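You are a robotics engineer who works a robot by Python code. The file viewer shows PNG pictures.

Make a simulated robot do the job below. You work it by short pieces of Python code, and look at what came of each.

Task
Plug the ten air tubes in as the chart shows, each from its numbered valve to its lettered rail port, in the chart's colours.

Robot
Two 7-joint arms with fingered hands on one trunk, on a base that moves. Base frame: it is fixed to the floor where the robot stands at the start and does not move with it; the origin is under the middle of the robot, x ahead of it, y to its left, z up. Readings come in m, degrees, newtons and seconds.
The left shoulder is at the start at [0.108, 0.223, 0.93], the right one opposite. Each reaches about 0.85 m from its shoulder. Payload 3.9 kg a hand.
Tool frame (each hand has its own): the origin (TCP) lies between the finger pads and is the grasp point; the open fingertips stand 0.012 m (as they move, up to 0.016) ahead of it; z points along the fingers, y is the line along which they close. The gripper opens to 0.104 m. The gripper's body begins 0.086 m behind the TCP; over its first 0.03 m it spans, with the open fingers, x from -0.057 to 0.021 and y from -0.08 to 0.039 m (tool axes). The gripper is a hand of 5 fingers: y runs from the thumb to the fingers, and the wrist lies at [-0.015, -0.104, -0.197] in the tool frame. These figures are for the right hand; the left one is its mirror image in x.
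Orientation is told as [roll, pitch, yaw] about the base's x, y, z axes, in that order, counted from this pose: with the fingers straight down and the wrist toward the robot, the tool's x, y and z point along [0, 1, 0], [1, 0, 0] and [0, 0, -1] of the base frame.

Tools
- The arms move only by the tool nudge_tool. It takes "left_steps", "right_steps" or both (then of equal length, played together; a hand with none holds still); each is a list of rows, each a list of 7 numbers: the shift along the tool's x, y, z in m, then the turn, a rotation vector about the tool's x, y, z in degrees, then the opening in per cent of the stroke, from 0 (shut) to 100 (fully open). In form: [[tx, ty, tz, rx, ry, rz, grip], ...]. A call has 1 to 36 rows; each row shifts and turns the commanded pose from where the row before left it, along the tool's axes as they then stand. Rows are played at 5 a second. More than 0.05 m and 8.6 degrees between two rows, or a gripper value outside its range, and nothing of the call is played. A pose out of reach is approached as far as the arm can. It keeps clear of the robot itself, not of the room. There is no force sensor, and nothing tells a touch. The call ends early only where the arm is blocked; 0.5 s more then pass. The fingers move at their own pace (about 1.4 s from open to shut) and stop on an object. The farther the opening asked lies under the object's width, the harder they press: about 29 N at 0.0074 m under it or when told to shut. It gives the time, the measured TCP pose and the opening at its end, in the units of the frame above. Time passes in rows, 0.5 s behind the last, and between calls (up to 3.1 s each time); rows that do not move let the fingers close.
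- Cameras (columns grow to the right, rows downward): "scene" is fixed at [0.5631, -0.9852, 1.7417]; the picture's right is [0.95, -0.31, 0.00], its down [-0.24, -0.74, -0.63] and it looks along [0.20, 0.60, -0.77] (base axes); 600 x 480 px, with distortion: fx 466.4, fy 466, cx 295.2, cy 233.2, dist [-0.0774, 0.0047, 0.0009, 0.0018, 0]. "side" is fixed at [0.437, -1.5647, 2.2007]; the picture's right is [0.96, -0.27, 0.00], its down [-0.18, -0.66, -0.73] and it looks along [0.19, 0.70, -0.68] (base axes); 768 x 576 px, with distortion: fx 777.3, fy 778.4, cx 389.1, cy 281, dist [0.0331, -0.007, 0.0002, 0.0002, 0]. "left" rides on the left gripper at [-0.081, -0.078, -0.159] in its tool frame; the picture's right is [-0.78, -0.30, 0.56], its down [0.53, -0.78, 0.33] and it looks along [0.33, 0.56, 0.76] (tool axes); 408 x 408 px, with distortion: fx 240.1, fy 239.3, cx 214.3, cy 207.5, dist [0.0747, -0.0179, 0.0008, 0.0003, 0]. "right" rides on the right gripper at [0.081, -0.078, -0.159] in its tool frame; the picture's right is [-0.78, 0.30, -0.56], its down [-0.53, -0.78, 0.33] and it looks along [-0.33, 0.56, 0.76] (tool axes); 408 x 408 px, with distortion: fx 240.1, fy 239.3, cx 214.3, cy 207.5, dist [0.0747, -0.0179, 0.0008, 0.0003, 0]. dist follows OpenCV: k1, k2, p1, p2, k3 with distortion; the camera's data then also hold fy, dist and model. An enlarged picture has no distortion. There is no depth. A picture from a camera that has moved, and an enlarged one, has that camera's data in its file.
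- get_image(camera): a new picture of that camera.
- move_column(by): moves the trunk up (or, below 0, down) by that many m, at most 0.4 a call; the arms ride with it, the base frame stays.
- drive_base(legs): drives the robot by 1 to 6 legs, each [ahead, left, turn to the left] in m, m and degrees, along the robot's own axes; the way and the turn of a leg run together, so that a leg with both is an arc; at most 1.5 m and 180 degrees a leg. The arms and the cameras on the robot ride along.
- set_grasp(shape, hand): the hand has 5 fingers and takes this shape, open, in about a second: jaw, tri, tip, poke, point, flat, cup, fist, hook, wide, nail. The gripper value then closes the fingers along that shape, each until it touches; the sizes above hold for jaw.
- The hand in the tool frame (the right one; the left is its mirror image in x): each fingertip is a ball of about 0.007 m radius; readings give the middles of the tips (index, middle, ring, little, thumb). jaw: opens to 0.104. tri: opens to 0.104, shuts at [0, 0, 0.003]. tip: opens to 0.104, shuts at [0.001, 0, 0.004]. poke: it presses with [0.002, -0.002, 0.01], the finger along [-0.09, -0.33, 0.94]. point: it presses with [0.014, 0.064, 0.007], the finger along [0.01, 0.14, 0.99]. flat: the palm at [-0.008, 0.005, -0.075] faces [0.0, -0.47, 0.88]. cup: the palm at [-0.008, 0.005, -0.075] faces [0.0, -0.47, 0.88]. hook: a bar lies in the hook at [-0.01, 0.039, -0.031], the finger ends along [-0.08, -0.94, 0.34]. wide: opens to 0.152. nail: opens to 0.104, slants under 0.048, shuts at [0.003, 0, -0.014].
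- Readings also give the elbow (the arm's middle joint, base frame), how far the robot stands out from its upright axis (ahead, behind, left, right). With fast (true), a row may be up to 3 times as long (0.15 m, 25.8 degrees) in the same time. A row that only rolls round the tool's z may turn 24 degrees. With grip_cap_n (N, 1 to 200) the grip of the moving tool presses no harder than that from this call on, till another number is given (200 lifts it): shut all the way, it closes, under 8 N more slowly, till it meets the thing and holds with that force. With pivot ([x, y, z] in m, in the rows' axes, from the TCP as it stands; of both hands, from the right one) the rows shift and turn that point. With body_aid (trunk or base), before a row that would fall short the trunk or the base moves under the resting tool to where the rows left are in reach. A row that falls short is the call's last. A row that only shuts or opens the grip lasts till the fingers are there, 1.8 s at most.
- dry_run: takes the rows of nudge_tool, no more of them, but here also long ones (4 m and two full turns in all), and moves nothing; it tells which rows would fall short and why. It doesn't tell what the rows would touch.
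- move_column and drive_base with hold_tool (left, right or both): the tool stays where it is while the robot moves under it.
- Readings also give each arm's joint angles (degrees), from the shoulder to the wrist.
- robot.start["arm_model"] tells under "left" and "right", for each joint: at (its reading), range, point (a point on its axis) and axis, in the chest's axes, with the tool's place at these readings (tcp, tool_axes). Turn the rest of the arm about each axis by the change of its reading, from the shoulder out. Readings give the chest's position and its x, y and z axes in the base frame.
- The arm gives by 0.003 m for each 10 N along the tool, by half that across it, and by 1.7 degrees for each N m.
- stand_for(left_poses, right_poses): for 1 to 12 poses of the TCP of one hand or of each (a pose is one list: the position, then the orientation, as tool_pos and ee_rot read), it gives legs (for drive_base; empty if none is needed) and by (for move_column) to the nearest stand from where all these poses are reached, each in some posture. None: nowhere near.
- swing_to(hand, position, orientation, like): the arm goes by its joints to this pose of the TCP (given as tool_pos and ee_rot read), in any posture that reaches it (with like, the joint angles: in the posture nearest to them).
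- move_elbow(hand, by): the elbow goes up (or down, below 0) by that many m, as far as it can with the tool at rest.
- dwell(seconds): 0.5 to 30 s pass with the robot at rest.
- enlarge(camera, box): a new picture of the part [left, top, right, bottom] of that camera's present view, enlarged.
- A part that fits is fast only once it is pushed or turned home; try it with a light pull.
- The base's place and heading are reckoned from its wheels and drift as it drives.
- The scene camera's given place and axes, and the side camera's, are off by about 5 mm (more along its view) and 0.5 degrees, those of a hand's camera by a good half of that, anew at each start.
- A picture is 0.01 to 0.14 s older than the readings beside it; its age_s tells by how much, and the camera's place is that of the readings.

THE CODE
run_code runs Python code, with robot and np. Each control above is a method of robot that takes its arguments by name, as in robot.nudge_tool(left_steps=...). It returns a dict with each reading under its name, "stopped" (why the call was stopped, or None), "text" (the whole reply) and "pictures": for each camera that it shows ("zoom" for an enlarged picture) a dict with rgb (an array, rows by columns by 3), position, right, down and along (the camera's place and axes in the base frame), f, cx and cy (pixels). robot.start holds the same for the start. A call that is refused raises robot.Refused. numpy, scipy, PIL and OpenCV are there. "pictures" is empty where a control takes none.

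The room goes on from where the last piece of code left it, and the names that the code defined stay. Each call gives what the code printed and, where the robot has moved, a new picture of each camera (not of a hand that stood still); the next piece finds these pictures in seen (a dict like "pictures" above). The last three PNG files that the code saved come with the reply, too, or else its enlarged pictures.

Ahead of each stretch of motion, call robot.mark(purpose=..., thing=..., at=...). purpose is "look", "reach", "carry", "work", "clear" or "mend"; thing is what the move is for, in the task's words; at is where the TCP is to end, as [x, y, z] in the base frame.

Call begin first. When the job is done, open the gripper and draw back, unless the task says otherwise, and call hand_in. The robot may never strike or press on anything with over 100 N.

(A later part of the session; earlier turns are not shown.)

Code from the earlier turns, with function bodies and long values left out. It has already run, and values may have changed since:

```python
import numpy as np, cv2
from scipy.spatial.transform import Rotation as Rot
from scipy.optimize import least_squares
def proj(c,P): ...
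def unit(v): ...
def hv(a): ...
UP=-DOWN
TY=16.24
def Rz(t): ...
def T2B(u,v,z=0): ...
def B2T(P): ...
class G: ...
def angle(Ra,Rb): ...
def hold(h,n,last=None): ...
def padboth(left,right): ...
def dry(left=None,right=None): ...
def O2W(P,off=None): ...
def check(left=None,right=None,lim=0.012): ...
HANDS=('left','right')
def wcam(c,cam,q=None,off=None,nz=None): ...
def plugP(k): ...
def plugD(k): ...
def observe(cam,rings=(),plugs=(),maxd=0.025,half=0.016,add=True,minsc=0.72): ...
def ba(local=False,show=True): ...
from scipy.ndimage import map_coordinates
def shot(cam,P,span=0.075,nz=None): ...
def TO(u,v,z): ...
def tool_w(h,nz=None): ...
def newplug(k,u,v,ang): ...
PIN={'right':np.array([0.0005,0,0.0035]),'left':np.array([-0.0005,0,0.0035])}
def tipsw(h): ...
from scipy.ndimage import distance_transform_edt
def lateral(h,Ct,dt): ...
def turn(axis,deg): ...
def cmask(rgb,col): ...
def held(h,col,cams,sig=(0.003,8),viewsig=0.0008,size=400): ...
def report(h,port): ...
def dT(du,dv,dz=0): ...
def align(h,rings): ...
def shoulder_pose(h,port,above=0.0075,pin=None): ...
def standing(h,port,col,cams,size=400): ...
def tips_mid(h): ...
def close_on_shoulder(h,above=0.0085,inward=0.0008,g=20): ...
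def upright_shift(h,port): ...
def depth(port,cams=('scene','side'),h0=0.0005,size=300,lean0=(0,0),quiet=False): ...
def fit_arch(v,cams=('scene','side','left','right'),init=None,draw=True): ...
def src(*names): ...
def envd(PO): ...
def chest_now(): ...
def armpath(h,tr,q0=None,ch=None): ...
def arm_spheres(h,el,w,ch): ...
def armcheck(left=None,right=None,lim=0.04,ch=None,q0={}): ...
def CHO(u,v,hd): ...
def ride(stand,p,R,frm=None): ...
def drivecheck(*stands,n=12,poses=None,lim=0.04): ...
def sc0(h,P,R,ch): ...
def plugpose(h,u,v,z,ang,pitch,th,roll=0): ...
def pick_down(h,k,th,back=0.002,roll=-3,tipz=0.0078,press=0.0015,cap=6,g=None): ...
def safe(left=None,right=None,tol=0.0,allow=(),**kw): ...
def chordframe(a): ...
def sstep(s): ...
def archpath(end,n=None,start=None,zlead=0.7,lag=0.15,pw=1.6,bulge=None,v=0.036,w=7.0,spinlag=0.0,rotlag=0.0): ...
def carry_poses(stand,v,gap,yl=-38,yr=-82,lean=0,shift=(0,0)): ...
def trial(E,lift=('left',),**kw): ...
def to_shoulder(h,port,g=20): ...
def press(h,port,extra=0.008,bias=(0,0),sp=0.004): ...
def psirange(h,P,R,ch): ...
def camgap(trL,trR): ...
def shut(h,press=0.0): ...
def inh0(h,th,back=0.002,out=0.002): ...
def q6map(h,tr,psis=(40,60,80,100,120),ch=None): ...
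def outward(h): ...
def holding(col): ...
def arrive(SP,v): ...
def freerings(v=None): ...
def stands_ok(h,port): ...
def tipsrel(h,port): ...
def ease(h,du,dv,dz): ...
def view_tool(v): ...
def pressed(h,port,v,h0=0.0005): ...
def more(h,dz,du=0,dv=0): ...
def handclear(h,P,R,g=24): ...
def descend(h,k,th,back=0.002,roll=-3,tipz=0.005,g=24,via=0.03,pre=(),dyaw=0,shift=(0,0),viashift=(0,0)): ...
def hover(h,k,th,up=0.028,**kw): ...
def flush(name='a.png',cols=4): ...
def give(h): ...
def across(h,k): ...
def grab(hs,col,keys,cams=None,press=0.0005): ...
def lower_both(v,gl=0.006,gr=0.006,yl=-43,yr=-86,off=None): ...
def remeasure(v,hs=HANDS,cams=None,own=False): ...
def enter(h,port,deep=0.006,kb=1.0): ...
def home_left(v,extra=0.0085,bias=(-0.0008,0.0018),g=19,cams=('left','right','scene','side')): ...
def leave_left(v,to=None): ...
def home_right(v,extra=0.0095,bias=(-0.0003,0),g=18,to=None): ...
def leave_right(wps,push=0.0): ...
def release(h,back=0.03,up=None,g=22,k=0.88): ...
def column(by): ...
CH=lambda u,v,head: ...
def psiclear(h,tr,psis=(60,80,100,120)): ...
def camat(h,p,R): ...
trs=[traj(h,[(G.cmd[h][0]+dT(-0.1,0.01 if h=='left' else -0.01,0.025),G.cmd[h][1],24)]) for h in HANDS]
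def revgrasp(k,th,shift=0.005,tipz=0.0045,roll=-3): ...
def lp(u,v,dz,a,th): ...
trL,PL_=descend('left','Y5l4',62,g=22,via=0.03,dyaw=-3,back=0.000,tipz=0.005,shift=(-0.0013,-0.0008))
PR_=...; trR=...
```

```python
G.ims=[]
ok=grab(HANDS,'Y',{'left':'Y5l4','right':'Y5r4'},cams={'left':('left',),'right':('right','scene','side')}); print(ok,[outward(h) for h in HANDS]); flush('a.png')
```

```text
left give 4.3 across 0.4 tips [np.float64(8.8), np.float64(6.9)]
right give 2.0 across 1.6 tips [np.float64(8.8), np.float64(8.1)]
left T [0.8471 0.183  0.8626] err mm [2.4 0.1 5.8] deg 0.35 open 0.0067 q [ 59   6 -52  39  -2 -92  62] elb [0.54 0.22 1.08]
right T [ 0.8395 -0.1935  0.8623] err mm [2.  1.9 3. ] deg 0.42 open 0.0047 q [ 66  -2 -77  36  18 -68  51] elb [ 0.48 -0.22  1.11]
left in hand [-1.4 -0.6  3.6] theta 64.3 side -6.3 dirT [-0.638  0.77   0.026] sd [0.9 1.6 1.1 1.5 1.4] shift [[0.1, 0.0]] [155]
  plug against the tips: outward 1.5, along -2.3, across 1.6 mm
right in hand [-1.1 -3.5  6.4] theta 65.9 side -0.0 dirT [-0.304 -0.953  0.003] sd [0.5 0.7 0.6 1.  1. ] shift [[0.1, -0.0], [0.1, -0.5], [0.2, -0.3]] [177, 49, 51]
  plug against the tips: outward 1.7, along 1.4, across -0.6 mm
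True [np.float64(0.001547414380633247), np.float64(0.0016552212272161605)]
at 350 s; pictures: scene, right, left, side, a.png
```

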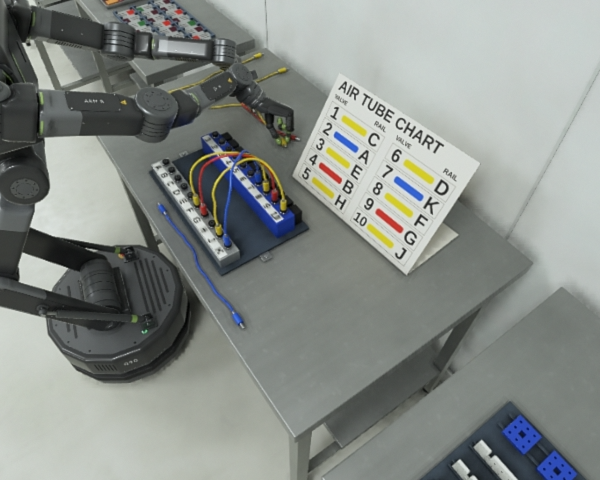

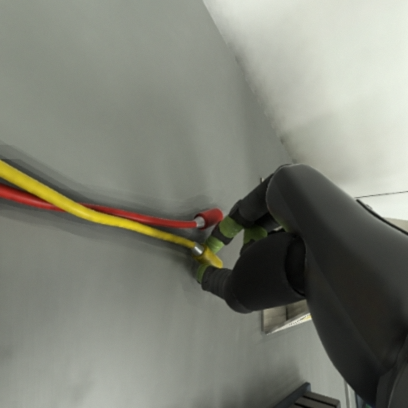

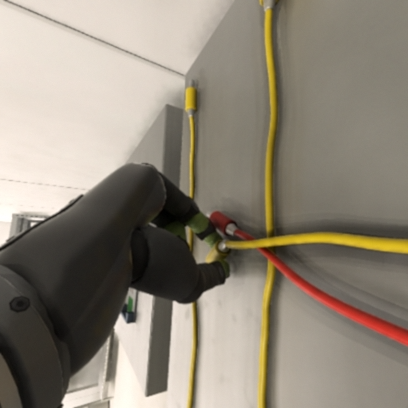

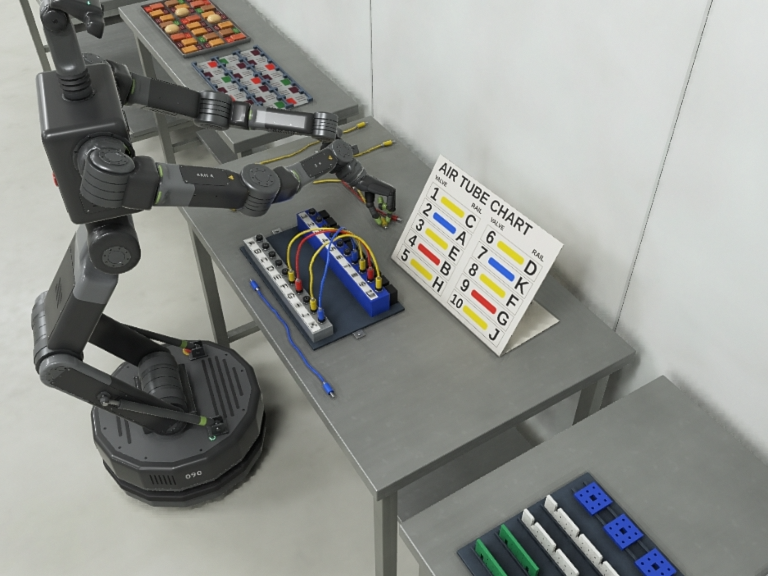

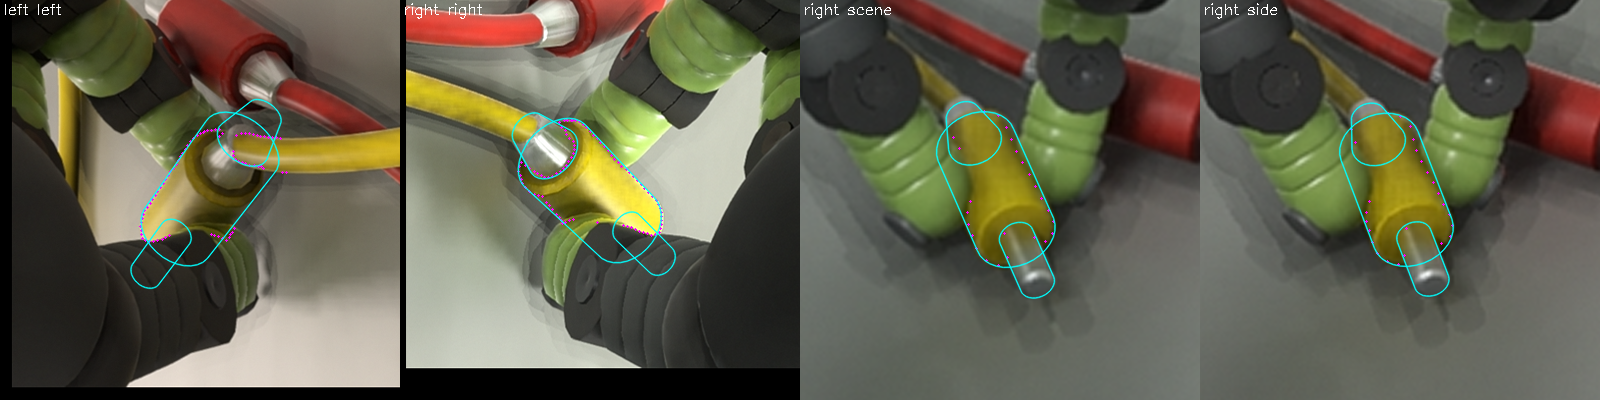

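```python
inh0('left',58,0.0,0.0015)
SP=(0.11,-0.03,-30)
E=carry_poses(SP,6,0.085,yl=-50,yr=-84,shift=(0,0.035))
print([B2T(O2W(E[h][0])).round(3) for h in HANDS])
trs=trial(E,lift=HANDS,lag=0.1,zlead=0.6,spinlag=0.3); print(len(trs[0]))
camgap(*trs); psiclear('right',trs[1]); q6map('left',trs[0])
for t,u in list(zip(*trs))[::2]: print(B2T(O2W(t[0])).round(3),B2T(O2W(u[0])).round(3),round(np.linalg.norm(t[0]-u[0]),3))
```

```text
Traceback (most recent call last):
  File "code214", line 4, in <module>
    E=carry_poses(SP,6,0.085,yl=-50,yr=-84,shift=(0,0.035))
KeyError: 6
at 350 s; pictures: none, as the robot has not moved
```

```python
print(list(G.po.keys()),G.done)
E=carry_poses(SP,'6',0.085,yl=-50,yr=-84,shift=(0,0.035))
print(type(E),[B2T(O2W(E[h][0])).round(3) for h in HANDS])
trs=trial(E,lift=HANDS,lag=0.1,zlead=0.6,spinlag=0.3); print(len(trs[0]))
camgap(*trs); psiclear('right',trs[1]); q6map('left',trs[0])
for t,u in list(zip(*trs))[::2]: print(B2T(O2W(t[0])).round(3),B2T(O2W(u[0])).round(3),round(np.linalg.norm(t[0]-u[0]),3))
```

```text
['1', 'A', '2', 'B', '3', 'C', '4', 'D', '5', 'E', '6', 'F', '7', 'G', '8', 'H', '9', 'J', '10', 'K'] {'10', 'G', '7', 'J', 'F', '8', '9', 'K'}
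<class 'dict'> [array([ 0.811, -0.037,  1.036]), array([ 0.633, -0.026,  1.016])]
arch path: 20 rows, span 0.382 -> 0.174, twist {'left': 24, 'right': 49}
check(22 rows): left table ttip 0.8mm@0; right table ttip 3.2mm@0; both hands wrist/cam 22.0mm@1
arms: both arms 19@1; right arches 33@7 | left end q [ 53  15 -23  58  83 -69   9] elb [0.53 0.27 1.06] | right end q [  41   15  -80  121  -28 -103  150] elb [ 0.37 -0.3   1.  ]
every row is in reach
22
[22, 22, 25, 32, 42, 52, 64, 76, 89, 104, 121, 139, 159, 178, 196, 214, 215, 196, 176, 159, 148, 145]
60 [77, 74, 69, 56, 42, 32, 30, 31, 34, 39, 45, 51, 56, 59, 60, 60, 57, 50, 43, 39, 37, 37]
80 [82, 80, 75, 66, 59, 56, 57, 61, 67, 76, 85, 91, 95, 95, 90, 80, 67, 55, 44, 36, 34, 33]
100 [90, 96, 94, 90, 90, 92, 98, 107, 116, 125, 134, 142, 147, 148, 144, 137, 123, 110, 99, 93, 92, 91]
120 [90, 96, 100, 113, 125, 134, 142, 151, 162, 172, 180, 186, 191, 194, 195, 193, 189, 186, 173, 164, 160, 158]
40  -10/ -92   -9/ -94   -5/ -99    2/ -93   11/ -86   21/ -77   34/ -68   49/ -60   67/ -57   84/ -58   93/ -62
60    9/ -92   10/ -94   14/ -98   18/ -91   26/ -82   33/ -71   45/ -60   60/ -50   81/ -45  101/ -48  111/ -52
80   28/ -90   29/ -92   32/ -94   34/ -86   39/ -75   44/ -63   54/ -50   71/ -39   97/ -34  122/ -38  133/ -44
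100   47/ -86   47/ -87   49/ -87   49/ -78   52/ -66   55/ -53   63/ -39   82/ -27  120/ -23  151/ -30  160/ -38
120   65/ -80   65/ -81   66/ -79   64/ -68   64/ -56   64/ -42   70/ -28   97/ -14  163/ -15 -174/ -28 -169/ -37
[0.847 0.171 0.862] [ 0.837 -0.207  0.864] 0.378
[0.847 0.171 0.874] [ 0.837 -0.207  0.876] 0.378
[0.849 0.168 0.914] [ 0.831 -0.205  0.911] 0.374
[0.869 0.157 0.95 ] [ 0.785 -0.197  0.943] 0.364
[0.884 0.138 0.983] [ 0.742 -0.182  0.971] 0.35
[0.894 0.111 1.011] [ 0.702 -0.159  0.996] 0.332
[0.895 0.078 1.033] [ 0.67  -0.13   1.014] 0.308
[0.886 0.043 1.038] [ 0.647 -0.098  1.017] 0.279
[0.867 0.009 1.038] [ 0.634 -0.067  1.016] 0.246
[ 0.837 -0.02   1.037] [ 0.631 -0.041  1.015] 0.209
[ 0.814 -0.035  1.036] [ 0.633 -0.028  1.016] 0.182
at 350 s; pictures: scene, side
```

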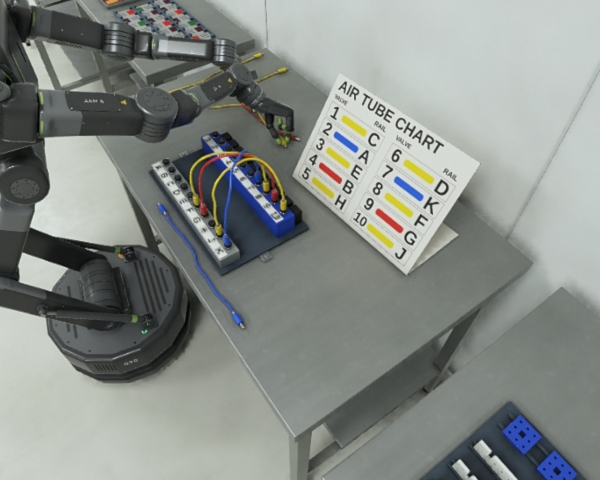

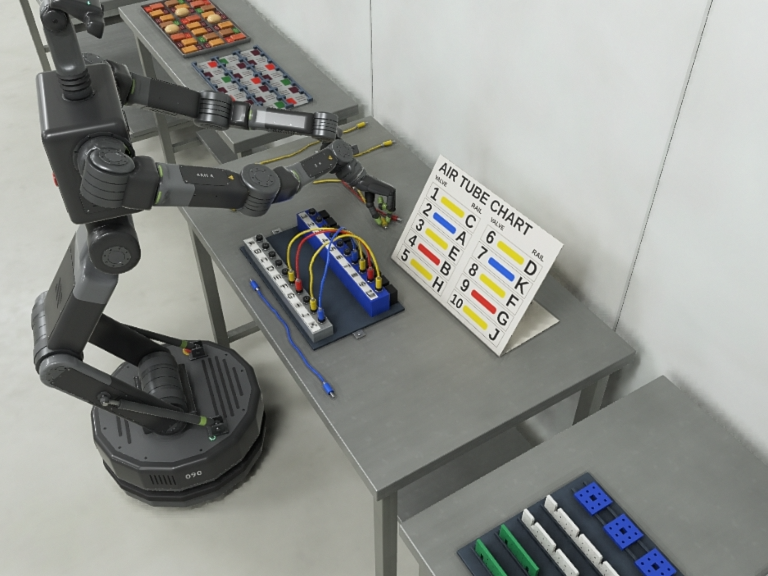

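```python
def collars(trL,trR):
    d,n=padboth(trL,trR); out=[]
    for i in range(n):
        q=[d[h][i][0]+d[h][i][1]@(G.inh[h][0]-G.inh[h][1]*0.019) for h in HANDS]; out.append(round(np.linalg.norm(q[0]-q[1])*1000))
    return out
cs=collars(*trs); print(cs, collars([(*G.cmd['left'],0)],[(*G.cmd['right'],0)]))
if max(cs)<=cs[0]+1:
    robot.mark(purpose='carry',thing='yellow air tube from valve 6 to rail port D',at=[float(x) for x in O2W(trs[0][-1][0])])
    safe(*trs); G.ims=[]; print(holding('Y')); flush('a.png',3)
```

```text
[348, 348, 348, 347, 343, 338, 333, 327, 320, 312, 303, 293, 282, 271, 258, 245, 230, 215, 199, 185, 177, 174] [348]
check(22 rows): left table ttip 0.8mm@0; right table ttip 3.2mm@0; both hands wrist/cam 22.0mm@1
arms: both arms 19@1; right arches 33@7 | left end q [ 53  15 -23  58  83 -69   9] elb [0.53 0.27 1.06] | right end q [  41   15  -80  121  -28 -103  150] elb [ 0.37 -0.3   1.  ]
left T [ 0.811  -0.0262  1.0374] err mm [ 1.9 -1.2  1.7] deg 0.20 open 0.0101 q [ 52  14 -20  60  80 -70  10] elb [0.53 0.27 1.06]
right T [ 0.6345 -0.0158  1.0151] err mm [ 2.7  0.2 -0.7] deg 0.17 open 0.0078 q [ 33  13 -73 121 -34 -98 143] elb [ 0.34 -0.28  0.97]
left in hand [-0.1 -0.6  4. ] theta 55.3 side -0.9 dirT [-0.035 -0.034 -0.999] sd [0.5 0.7 0.6 1.1 0.6] shift [[0.2, -0.0], [-0.0, -0.1], [0.1, -0.0]] [174, 63, 72]
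  plug against the tips: outward 0.5, along 0.5, across 1.0 mm
right in hand [ 1.2 -3.   3. ] theta 74.7 side 6.6 dirT [-0.09  -0.169 -0.981] sd [0.4 0.7 0.7 1.4 1.5] shift [[-1.0, -0.3], [-0.3, 0.2], [-0.2, 0.9]] [131, 38, 43]
  plug against the tips: outward -0.0, along -1.9, across 0.3 mm
True
at 359 s; pictures: scene, right, left, side, a.png
```

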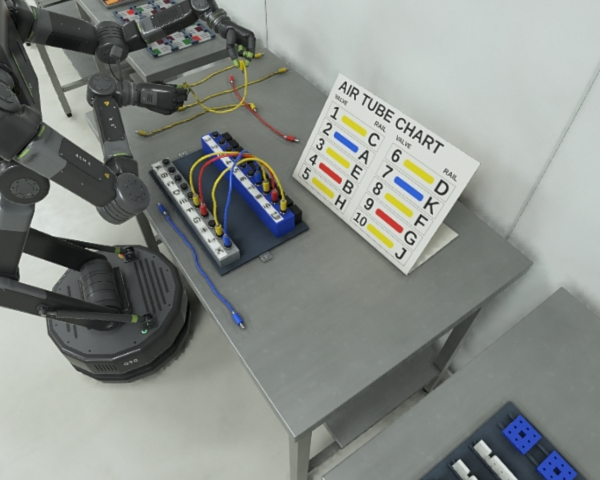

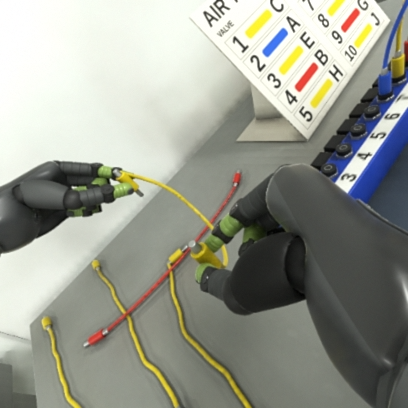

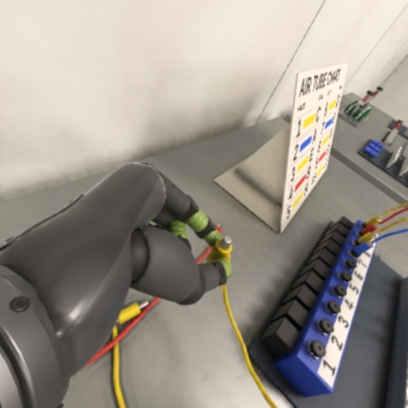

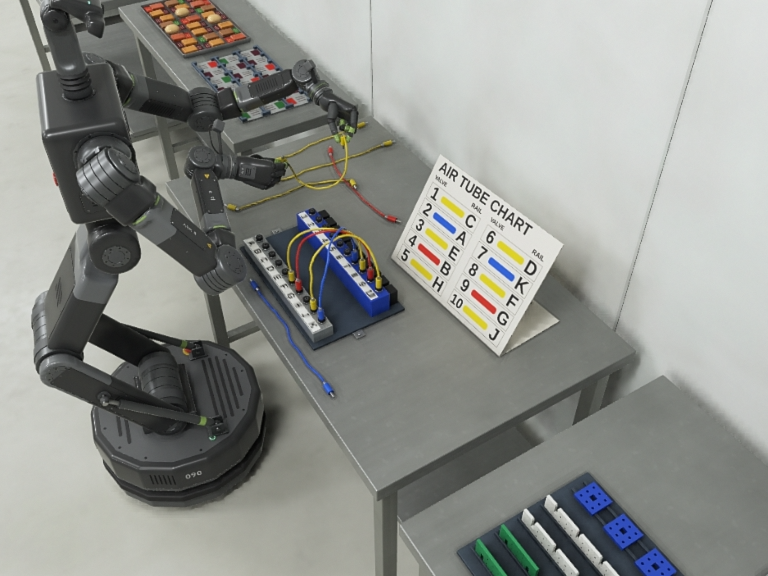

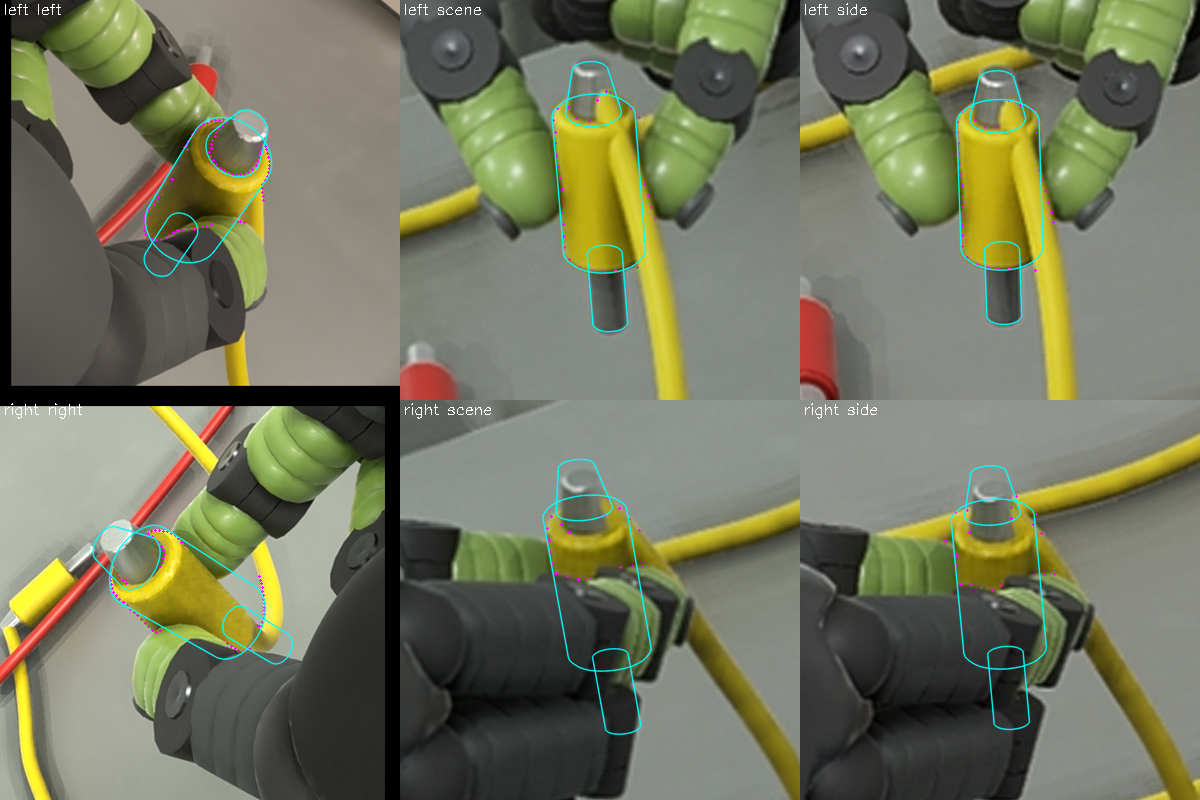

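```python
G.ims=[]
for cam in ('scene','side'):
    c=shot(cam,T2B(0.72,-0.04,0.97),span=0.3); G.ims.append(cv2.resize(c['rgb'],(900,int(900*c['rgb'].shape[0]/c['rgb'].shape[1])),interpolation=cv2.INTER_CUBIC))
flush('a.png',2)
for cam in ('scene','side'):
    c=shot(cam,T2B(0.58,-0.42,0.97),span=0.3); G.ims.append(cv2.resize(c['rgb'],(900,int(900*c['rgb'].shape[0]/c['rgb'].shape[1])),interpolation=cv2.INTER_CUBIC))
flush('b.png',2)
G.ims=[cv2.resize(robot.get_image(camera=h)['pictures'][h]['rgb'],(816,816),interpolation=cv2.INTER_CUBIC) for h in HANDS]; flush('c.png',2)
```

```text
at 359 s; pictures: a.png, b.png, c.png
```

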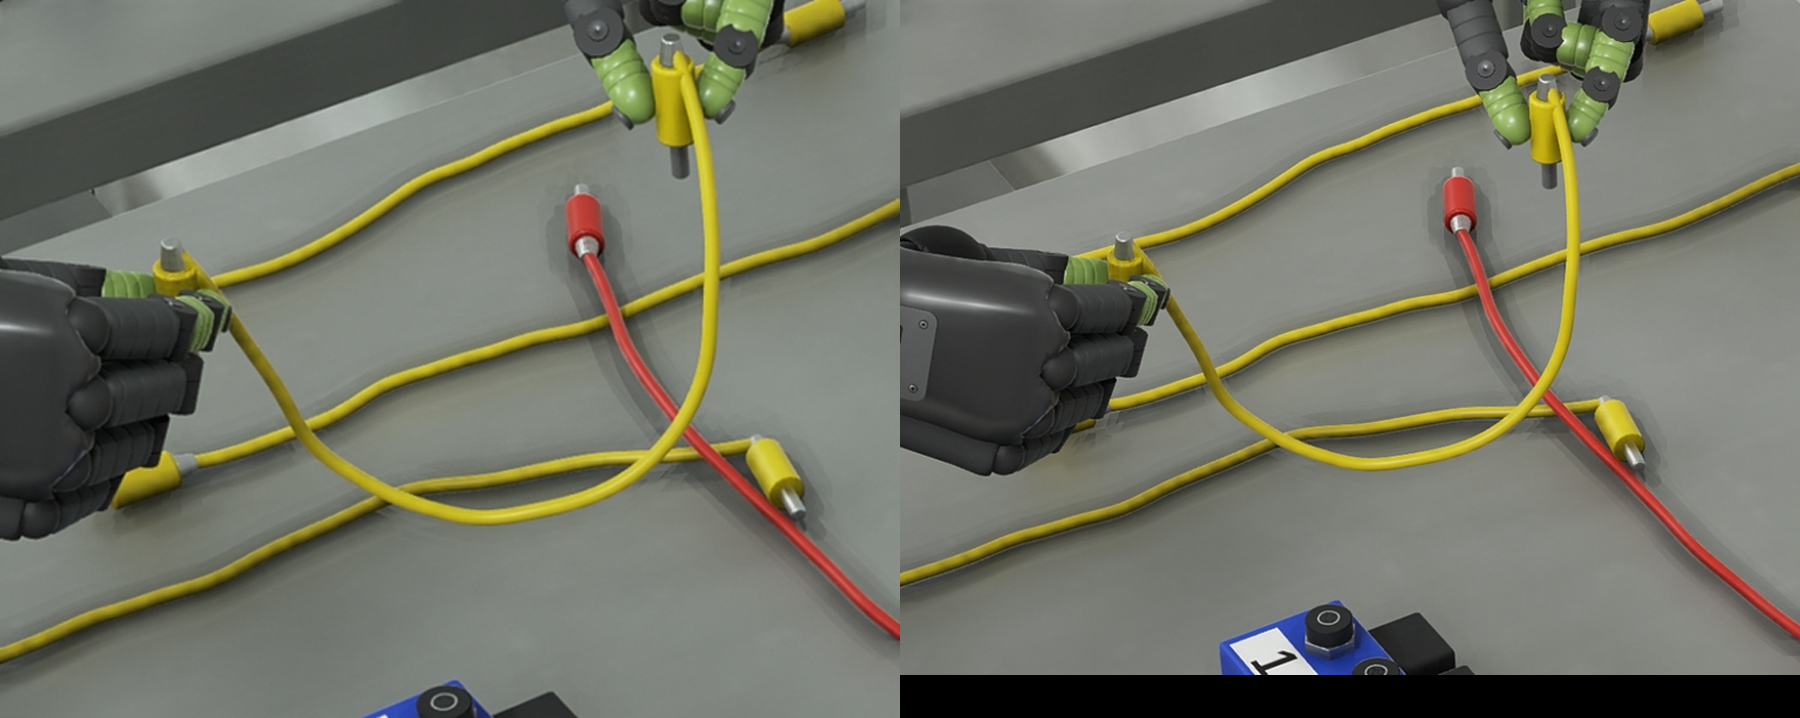

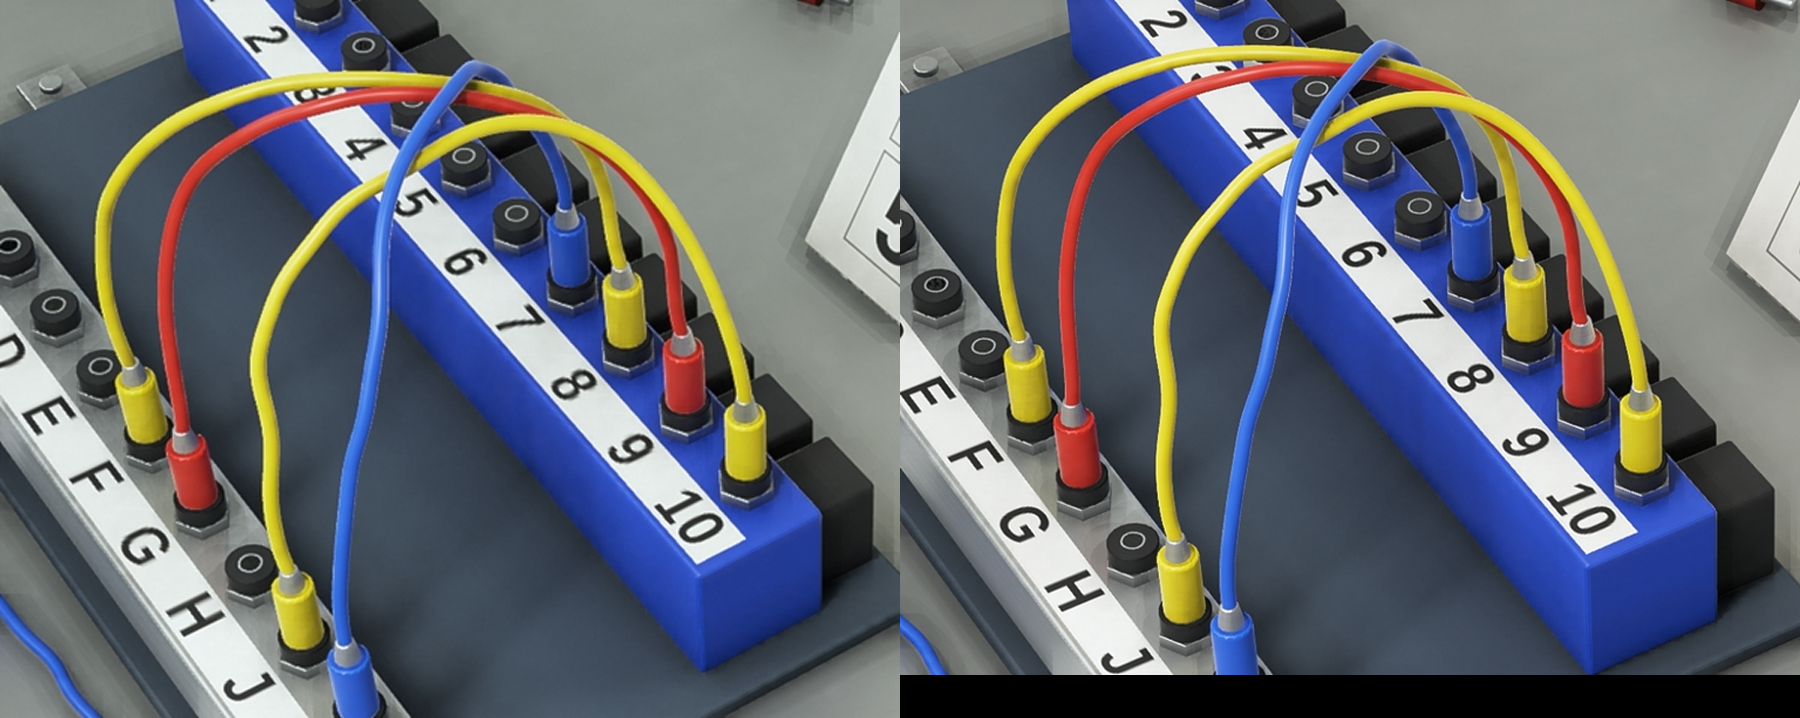

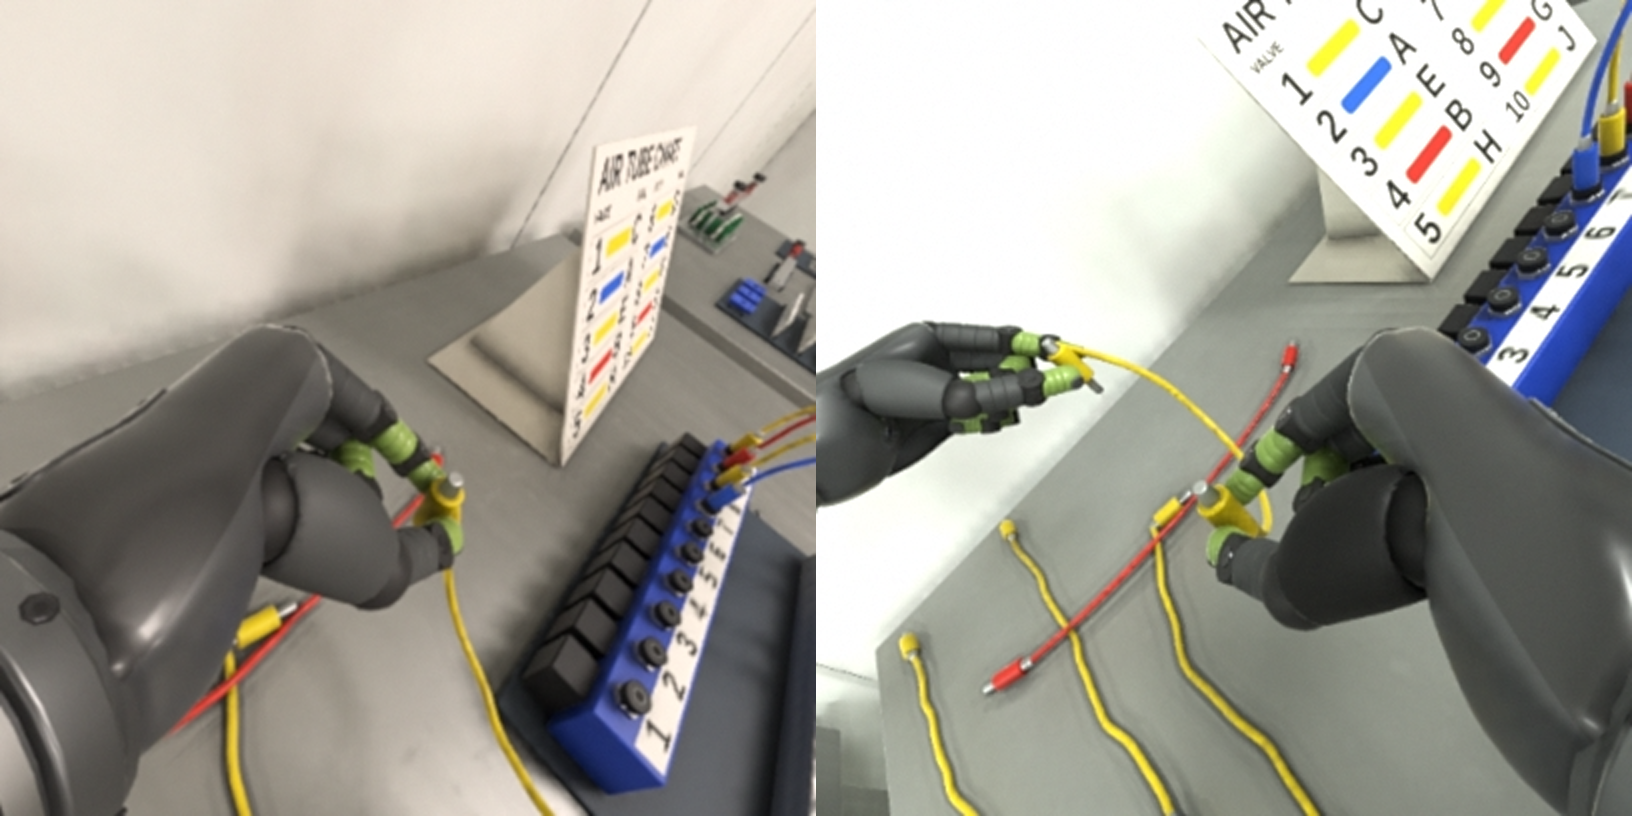

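```python
from math import comb
def pivots():
    out=[]
    for h in HANDS:
        p,R=tool_w(h); out.append(p+R@(G.inh[h][0]-G.inh[h][1]*0.019))
    return out
def bez(C,n=60):
    t=np.linspace(0,1,n)[:,None]; k=len(C)-1
    return sum(comb(k,i)*t**i*(1-t)**(k-i)*C[i] for i in range(k+1))
def loopviews(P,col,span=0.34):
    vs=[]
    for cam in ('scene','side','left','right'):
        c=shot(cam,P,span=span) if cam in ('scene','side') else robot.get_image(camera=cam)['pictures'][cam]
        m=cmask(c['rgb'],col)>0; dt=distance_transform_edt(~m)-np.minimum(distance_transform_edt(m),3)+3
        vs.append((cam,wcam(c,cam),c['rgb'],dt))
    return vs
def fitloop(vs,A,B,down,L=0.35):
    C0=np.array([A,A+down*0.07+(A-B)*0.03,A+down*0.20+(B-A)*0.2,B+down*0.20+(A-B)*0.2,B+down*0.07+(B-A)*0.03,B])
    def rs(x,sc):
        C=C0.copy(); C[1:5]+=x.reshape(4,3); P=bez(C); r=[]
        for cam,cw,rgb,dt in vs:
            uv=proj(cw,P); H,W=dt.shape; ok=(uv[:,0]>1)&(uv[:,0]<W-2)&(uv[:,1]>1)&(uv[:,1]<H-2)
            z=(P-cw['position'])@cw['along']; d=map_coordinates(dt,[uv[:,1],uv[:,0]],order=1,mode='nearest')*z/cw['f']
            r.append(np.where(ok,np.sqrt(np.log1p((d/sc)**2)),0.5))
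        return np.concatenate(r+[[(np.linalg.norm(np.diff(P,axis=0),axis=1).sum()-L)/0.004],x*3])
    x=np.zeros(12)
    for sc in (0.02,0.008,0.004): o=least_squares(rs,x,args=(sc,),diff_step=None,x_scale=0.01,max_nfev=60); x=o.x
    C=C0.copy(); C[1:5]+=x.reshape(4,3); return bez(C),o.cost
A,B=pivots(); vs=loopviews((A+B)/2-UP*0.05,'Y')
res_=[(fitloop(vs,A,B,T2B(0,-np.sin(np.radians(t)),-np.cos(np.radians(t)))),t) for t in (0,15,30,45)]
for (P,c),t in res_: print(t,round(c,1),B2T(P[30]).round(3))
P=min(res_,key=lambda r:r[0][1])[0][0]
print(np.array([B2T(q) for q in P[::4]]).round(3)); print(B2T(A).round(3),B2T(B).round(3))
G.ims=[]
for cam,cw,rgb,dt in vs:
    im=rgb.copy()
    for q in proj(cw,P): cv2.circle(im,(int(round(q[0])),int(round(q[1]))),1,(255,0,255),-1)
    G.ims.append(cv2.resize(im,(700,int(700*im.shape[0]/im.shape[1]))))
flush('a.png',2)
```

```text
0 58.1 [ 0.728 -0.062  0.917]
15 57.9 [ 0.728 -0.062  0.917]
30 58.1 [ 0.738 -0.066  0.917]
45 57.5 [ 0.745 -0.07   0.917]
[[ 0.81  -0.04   1.054]
 [ 0.806 -0.052  1.038]
 [ 0.805 -0.063  1.016]
 [ 0.803 -0.071  0.993]
 [ 0.797 -0.076  0.97 ]
 [ 0.786 -0.078  0.949]
 [ 0.772 -0.077  0.932]
 [ 0.754 -0.073  0.921]
 [ 0.735 -0.066  0.915]
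 [ 0.715 -0.058  0.916]
 [ 0.696 -0.049  0.924]
 [ 0.68  -0.04   0.938]
 [ 0.667 -0.031  0.958]
 [ 0.657 -0.025  0.983]
 [ 0.647 -0.021  1.011]]
[ 0.81  -0.04   1.054] [ 0.639 -0.02   1.033]
at 359 s; pictures: a.png
```

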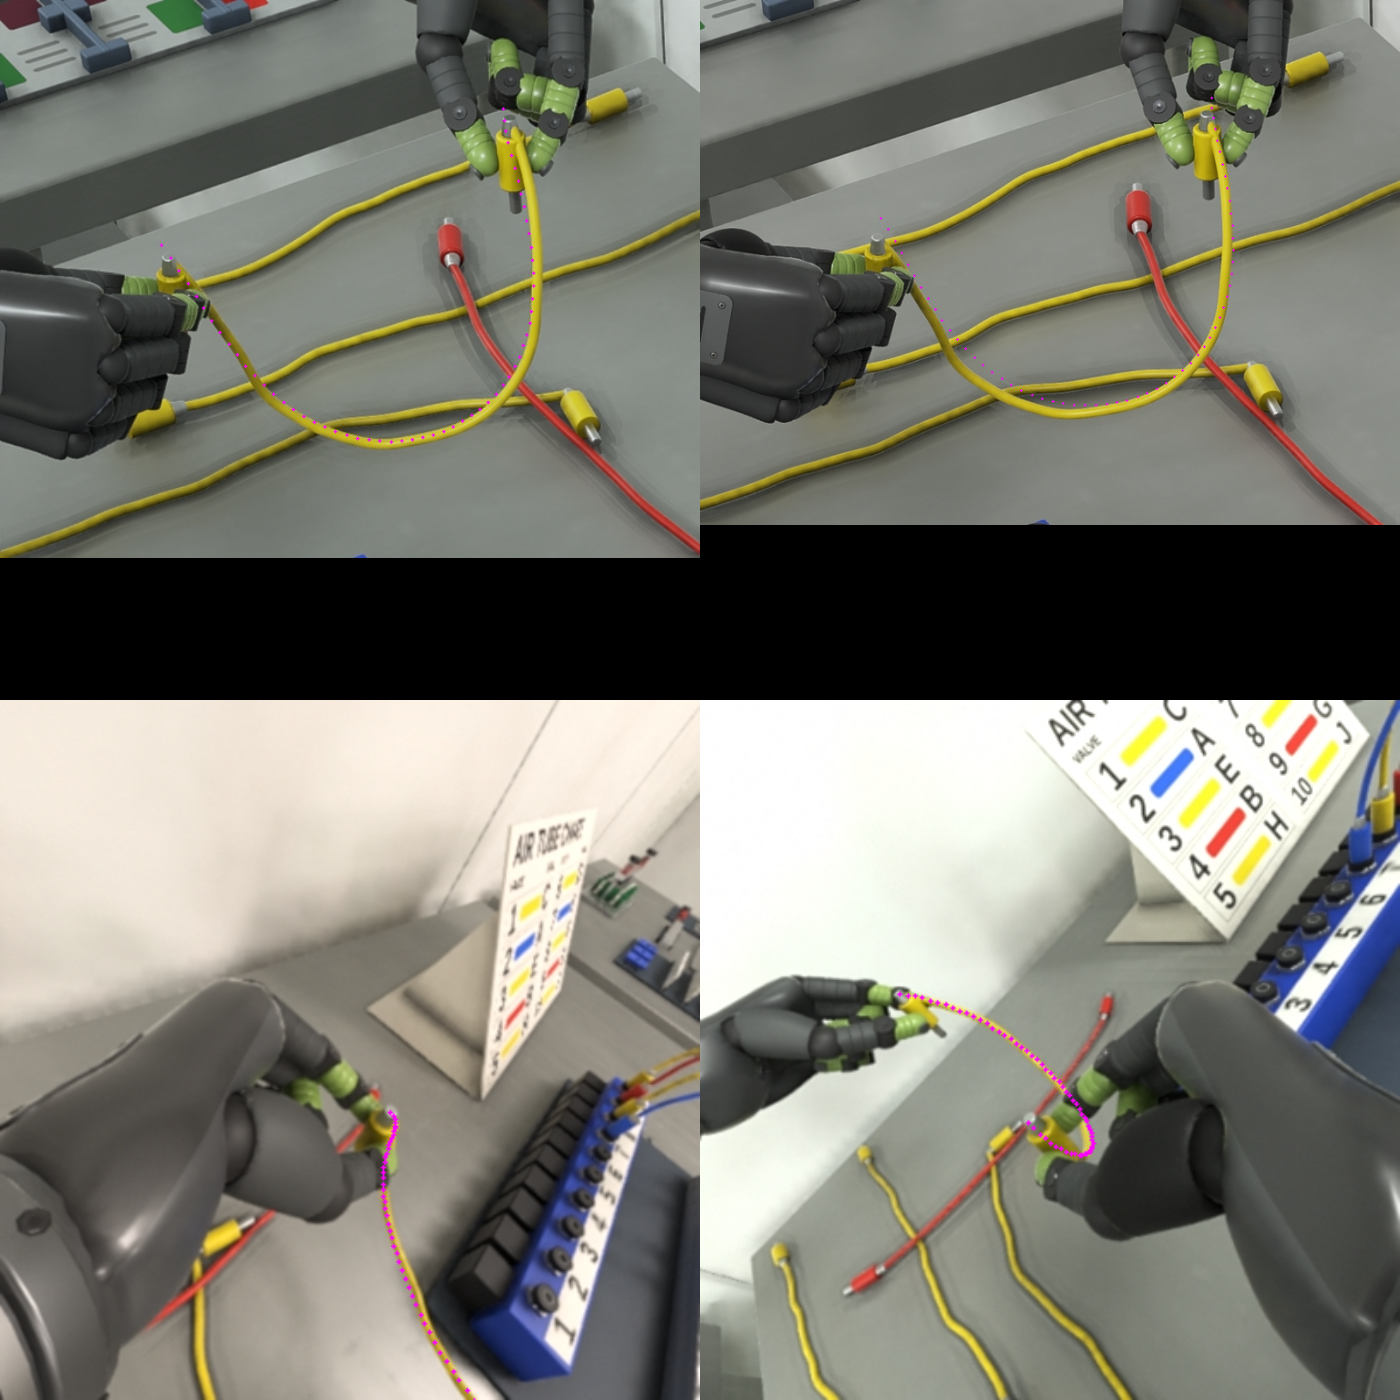

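```python
import time
G.ims=[]
inh0('right',66,-0.001,0.001)
held('right','Y',('right','scene','side'),sig=(0.0015,2.5)); lateral('right',*G.inh['right'])
flush('a.png',3)
print(G.inh, PIN)
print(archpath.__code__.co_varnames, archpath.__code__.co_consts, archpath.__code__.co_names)
```

```text
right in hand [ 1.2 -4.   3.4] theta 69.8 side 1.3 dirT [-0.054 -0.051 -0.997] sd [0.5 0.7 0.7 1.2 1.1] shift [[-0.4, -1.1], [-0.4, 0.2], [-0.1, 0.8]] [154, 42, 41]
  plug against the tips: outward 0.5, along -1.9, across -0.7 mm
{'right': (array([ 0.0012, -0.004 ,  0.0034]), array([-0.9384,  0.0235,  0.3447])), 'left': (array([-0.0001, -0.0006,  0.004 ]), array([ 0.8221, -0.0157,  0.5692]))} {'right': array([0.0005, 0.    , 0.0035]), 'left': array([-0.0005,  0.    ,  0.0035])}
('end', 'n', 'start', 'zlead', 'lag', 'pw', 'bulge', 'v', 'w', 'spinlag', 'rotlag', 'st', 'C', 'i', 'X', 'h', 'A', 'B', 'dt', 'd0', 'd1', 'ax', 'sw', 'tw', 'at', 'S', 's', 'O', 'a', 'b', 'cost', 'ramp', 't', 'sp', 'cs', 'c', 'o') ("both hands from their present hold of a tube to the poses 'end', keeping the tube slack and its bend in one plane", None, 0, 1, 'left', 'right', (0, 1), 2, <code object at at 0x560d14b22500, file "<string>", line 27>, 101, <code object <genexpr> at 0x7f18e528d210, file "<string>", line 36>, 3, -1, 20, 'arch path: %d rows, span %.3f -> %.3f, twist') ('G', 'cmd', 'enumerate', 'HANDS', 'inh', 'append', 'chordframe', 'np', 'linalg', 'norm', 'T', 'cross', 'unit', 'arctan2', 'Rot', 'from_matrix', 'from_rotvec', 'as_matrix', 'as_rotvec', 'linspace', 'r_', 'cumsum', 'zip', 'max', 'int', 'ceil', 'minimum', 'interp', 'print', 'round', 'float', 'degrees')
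at 359 s; pictures: a.png
```

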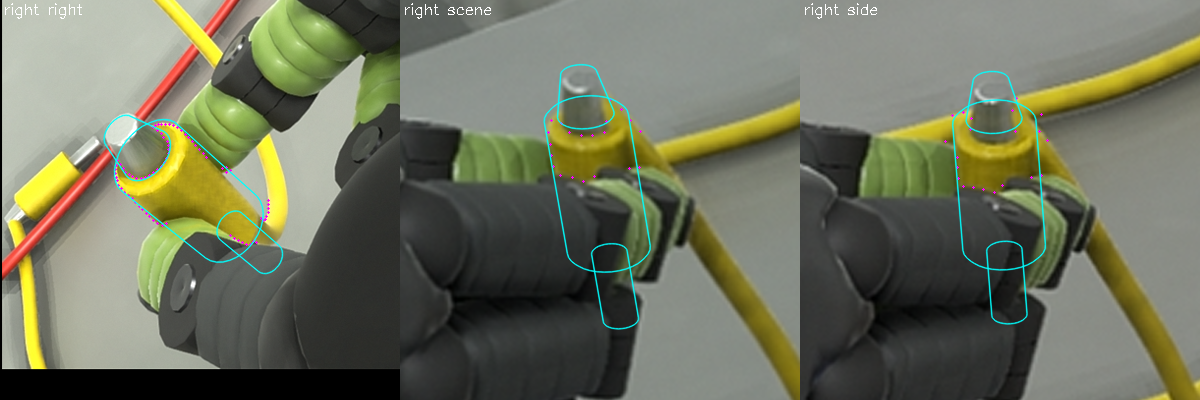

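```python
def Ft(h):
    d=unit(G.inh[h][1]); y=unit(np.array([0,1.,0])-d*d[1]); return np.c_[d,y,np.cross(d,y)]
def pivt(h): return G.inh[h][0]-G.inh[h][1]*0.019
def Fw(h,az,pitch,spin):
    """plug frame in the odometry frame: az = heading of the chord (right plug to left plug)"""
    out=hv(az if h=='left' else az+180); d=out*np.cos(np.radians(pitch))-UP*np.sin(np.radians(pitch)); y=turn(d,spin)@hv(az-90)
    return np.c_[d,y,np.cross(d,y)]
def tubepose(q):
    """q = centre(3), az, span, rise (left over right), pitchL, pitchR, spinL, spinR"""
    out=[]; c=hv(q[3])*np.sqrt(q[4]**2-q[5]**2)+UP*q[5]
    for h,s,pt,sp in (('left',1,q[6],q[8]),('right',-1,q[7],q[9])):
        R=Fw(h,q[3],pt,sp)@Ft(h).T; out.append((q[:3]+s*c/2-R@pivt(h),R))
    return out
def tubeq(poses):
    P=[p+R@pivt(h) for h,(p,R) in zip(HANDS,poses)]; c=P[0]-P[1]; az=np.degrees(np.arctan2(c[1],c[0])); pt=[];sp=[]
    for h,(p,R) in zip(HANDS,poses):
        F=R@Ft(h); out=hv(az if h=='left' else az+180); a=np.degrees(np.arctan2(-F[2,0],F[:,0]@out)); F0=Fw(h,az,a,0); pt.append(a); sp.append(np.degrees(np.arctan2(F[:,1]@F0[:,2],F[:,1]@F0[:,1])))
    return np.r_[(P[0]+P[1])/2,az,np.linalg.norm(c),c[2],pt,sp]
def tubepath(qf,start=None,end=None,v=0.034,w=6.8,ease_in=2,ease_out=3):
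    """rows along qf(s), s 0..1, blended into the exact start and end poses"""
    S=np.linspace(0,1,201); PP=[tubepose(qf(s)) for s in S]
    for ref,k,wt in ((start,0,1-sstep(S)),(end,-1,sstep(S))):
        if ref is None: continue
        for i in range(2):
            h=HANDS[i]; dR=Rot.from_matrix(ref[i][1]@PP[k][i][1].T).as_rotvec(); dp=(ref[i][0]+ref[i][1]@pivt(h))-(PP[k][i][0]+PP[k][i][1]@pivt(h))
            for j in range(len(S)):
                p,R=PP[j][i]; R2=Rot.from_rotvec(dR*wt[j]).as_matrix()@R; PP[j][i]=(p+R@pivt(h)+dp*wt[j]-R2@pivt(h),R2)
    cost=np.r_[0,np.cumsum([max(max(np.linalg.norm(a[i][0]-b[i][0])/v,angle(a[i][1],b[i][1])/w) for i in range(2)) for a,b in zip(PP,PP[1:])])]
    n=int(np.ceil(cost[-1]+(ease_in+ease_out)/2)); t=np.arange(n)+0.5; sp=np.minimum(1,np.minimum(t/ease_in,(n-t)/ease_out)); cs=np.cumsum(sp)/sp.sum()*cost[-1]
    idx=[int(round(np.interp(c,cost,np.arange(len(S))))) for c in cs]
    return [[(*PP[j][i],0) for j in idx] for i in range(2)]
now=[G.cmd[h] for h in HANDS]; q0=tubeq(now); print(q0.round(3))
azO=TY-np.degrees(G.off[2])
qt=np.r_[TO(0.795,-0.025,0.975),azO+76,0.346,0,8,8,0,0]
def qf(s):
    q=q0+(qt-q0)*s
    q[4]=q0[4]+(qt[4]-q0[4])*(1-(1-s)**1.7); q[2]=q0[2]+(qt[2]-q0[2])*s**1.5
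    return q
trs=tubepath(qf,start=now); print(len(trs[0]),collars(*trs)); camgap(*trs); check(*trs); armcheck(*trs); psiclear('right',trs[1]); q6map('left',trs[0]); o=dry(*trs)
for t,u in list(zip(*trs))[::2]: print(B2T(O2W(t[0])).round(3),B2T(O2W(u[0])).round(3))
```

```text
[  0.697   0.184   1.044  10.455   0.175   0.018  91.937  87.345 -65.503 -31.557]
19 [180, 195, 213, 230, 246, 262, 275, 288, 300, 309, 317, 325, 331, 337, 341, 344, 345, 346, 346]
[150, 170, 192, 215, 235, 249, 240, 229, 216, 202, 188, 171, 154, 136, 118, 100, 85, 76, 72]
check(19 rows): clear
arms: right arches 36@18 | left end q [ 49  22 -38  86   7 -89  15] elb [0.52 0.31 1.05] | right end q [ 63  22 -61  86  25 -92  49] elb [ 0.43 -0.35  1.11]
60 [38, 42, 50, 60, 68, 73, 76, 76, 72, 68, 64, 59, 55, 50, 44, 40, 37, 36, 35]
80 [35, 40, 51, 63, 77, 89, 97, 104, 103, 101, 98, 94, 90, 85, 81, 78, 74, 72, 71]
100 [92, 96, 104, 116, 129, 140, 145, 148, 146, 143, 141, 137, 134, 131, 125, 121, 117, 115, 115]
120 [161, 169, 180, 187, 189, 190, 186, 182, 178, 174, 171, 169, 166, 165, 164, 162, 160, 159, 158]
40   94/ -62   93/ -57   88/ -53   78/ -50   62/ -51   46/ -56   31/ -64   18/ -76    9/ -86    6/ -90
60  112/ -52  112/ -47  107/ -42   93/ -39   73/ -40   54/ -46   39/ -57   28/ -70   22/ -82   20/ -86
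80  135/ -44  136/ -39  130/ -33  114/ -28   86/ -28   61/ -34   45/ -47   37/ -62   33/ -75   32/ -80
100  162/ -38  165/ -34  162/ -28  147/ -20  104/ -16   65/ -23   49/ -37   44/ -53   43/ -66   44/ -71
120 -168/ -38 -163/ -34 -161/ -28 -164/ -18  167/  -6   59/ -11   48/ -26   49/ -43   52/ -56   54/ -61
dry(19 rows): every row is in reach
left fingertips at the last pose, as now bent (base frame): [[0.77, 0.401, 0.972], [0.755, 0.384, 1.029], [0.753, 0.394, 1.043], [0.753, 0.402, 1.054], [0.745, 0.402, 0.974]]
right fingertips at the last pose, as now bent (base frame): [[0.788, 0.018, 0.972], [0.776, 0.022, 1.031], [0.774, 0.006, 1.042], [0.774, -0.004, 1.05], [0.764, 0.015, 0.973]]
[ 0.814 -0.035  1.035] [ 0.631 -0.028  1.016]
[ 0.842 -0.018  1.032] [ 0.621 -0.045  1.014]
[0.867 0.009 1.026] [ 0.616 -0.07   1.011]
[0.884 0.041 1.018] [ 0.62  -0.101  1.006]
[0.89  0.074 1.011] [ 0.634 -0.132  1.001]
[0.887 0.102 1.003] [ 0.654 -0.159  0.996]
[0.878 0.126 0.995] [ 0.68  -0.182  0.99 ]
[0.863 0.145 0.986] [ 0.712 -0.2    0.984]
[0.848 0.156 0.979] [ 0.741 -0.21   0.978]
[0.842 0.159 0.976] [ 0.752 -0.213  0.976]
at 359 s; pictures: scene, side
```

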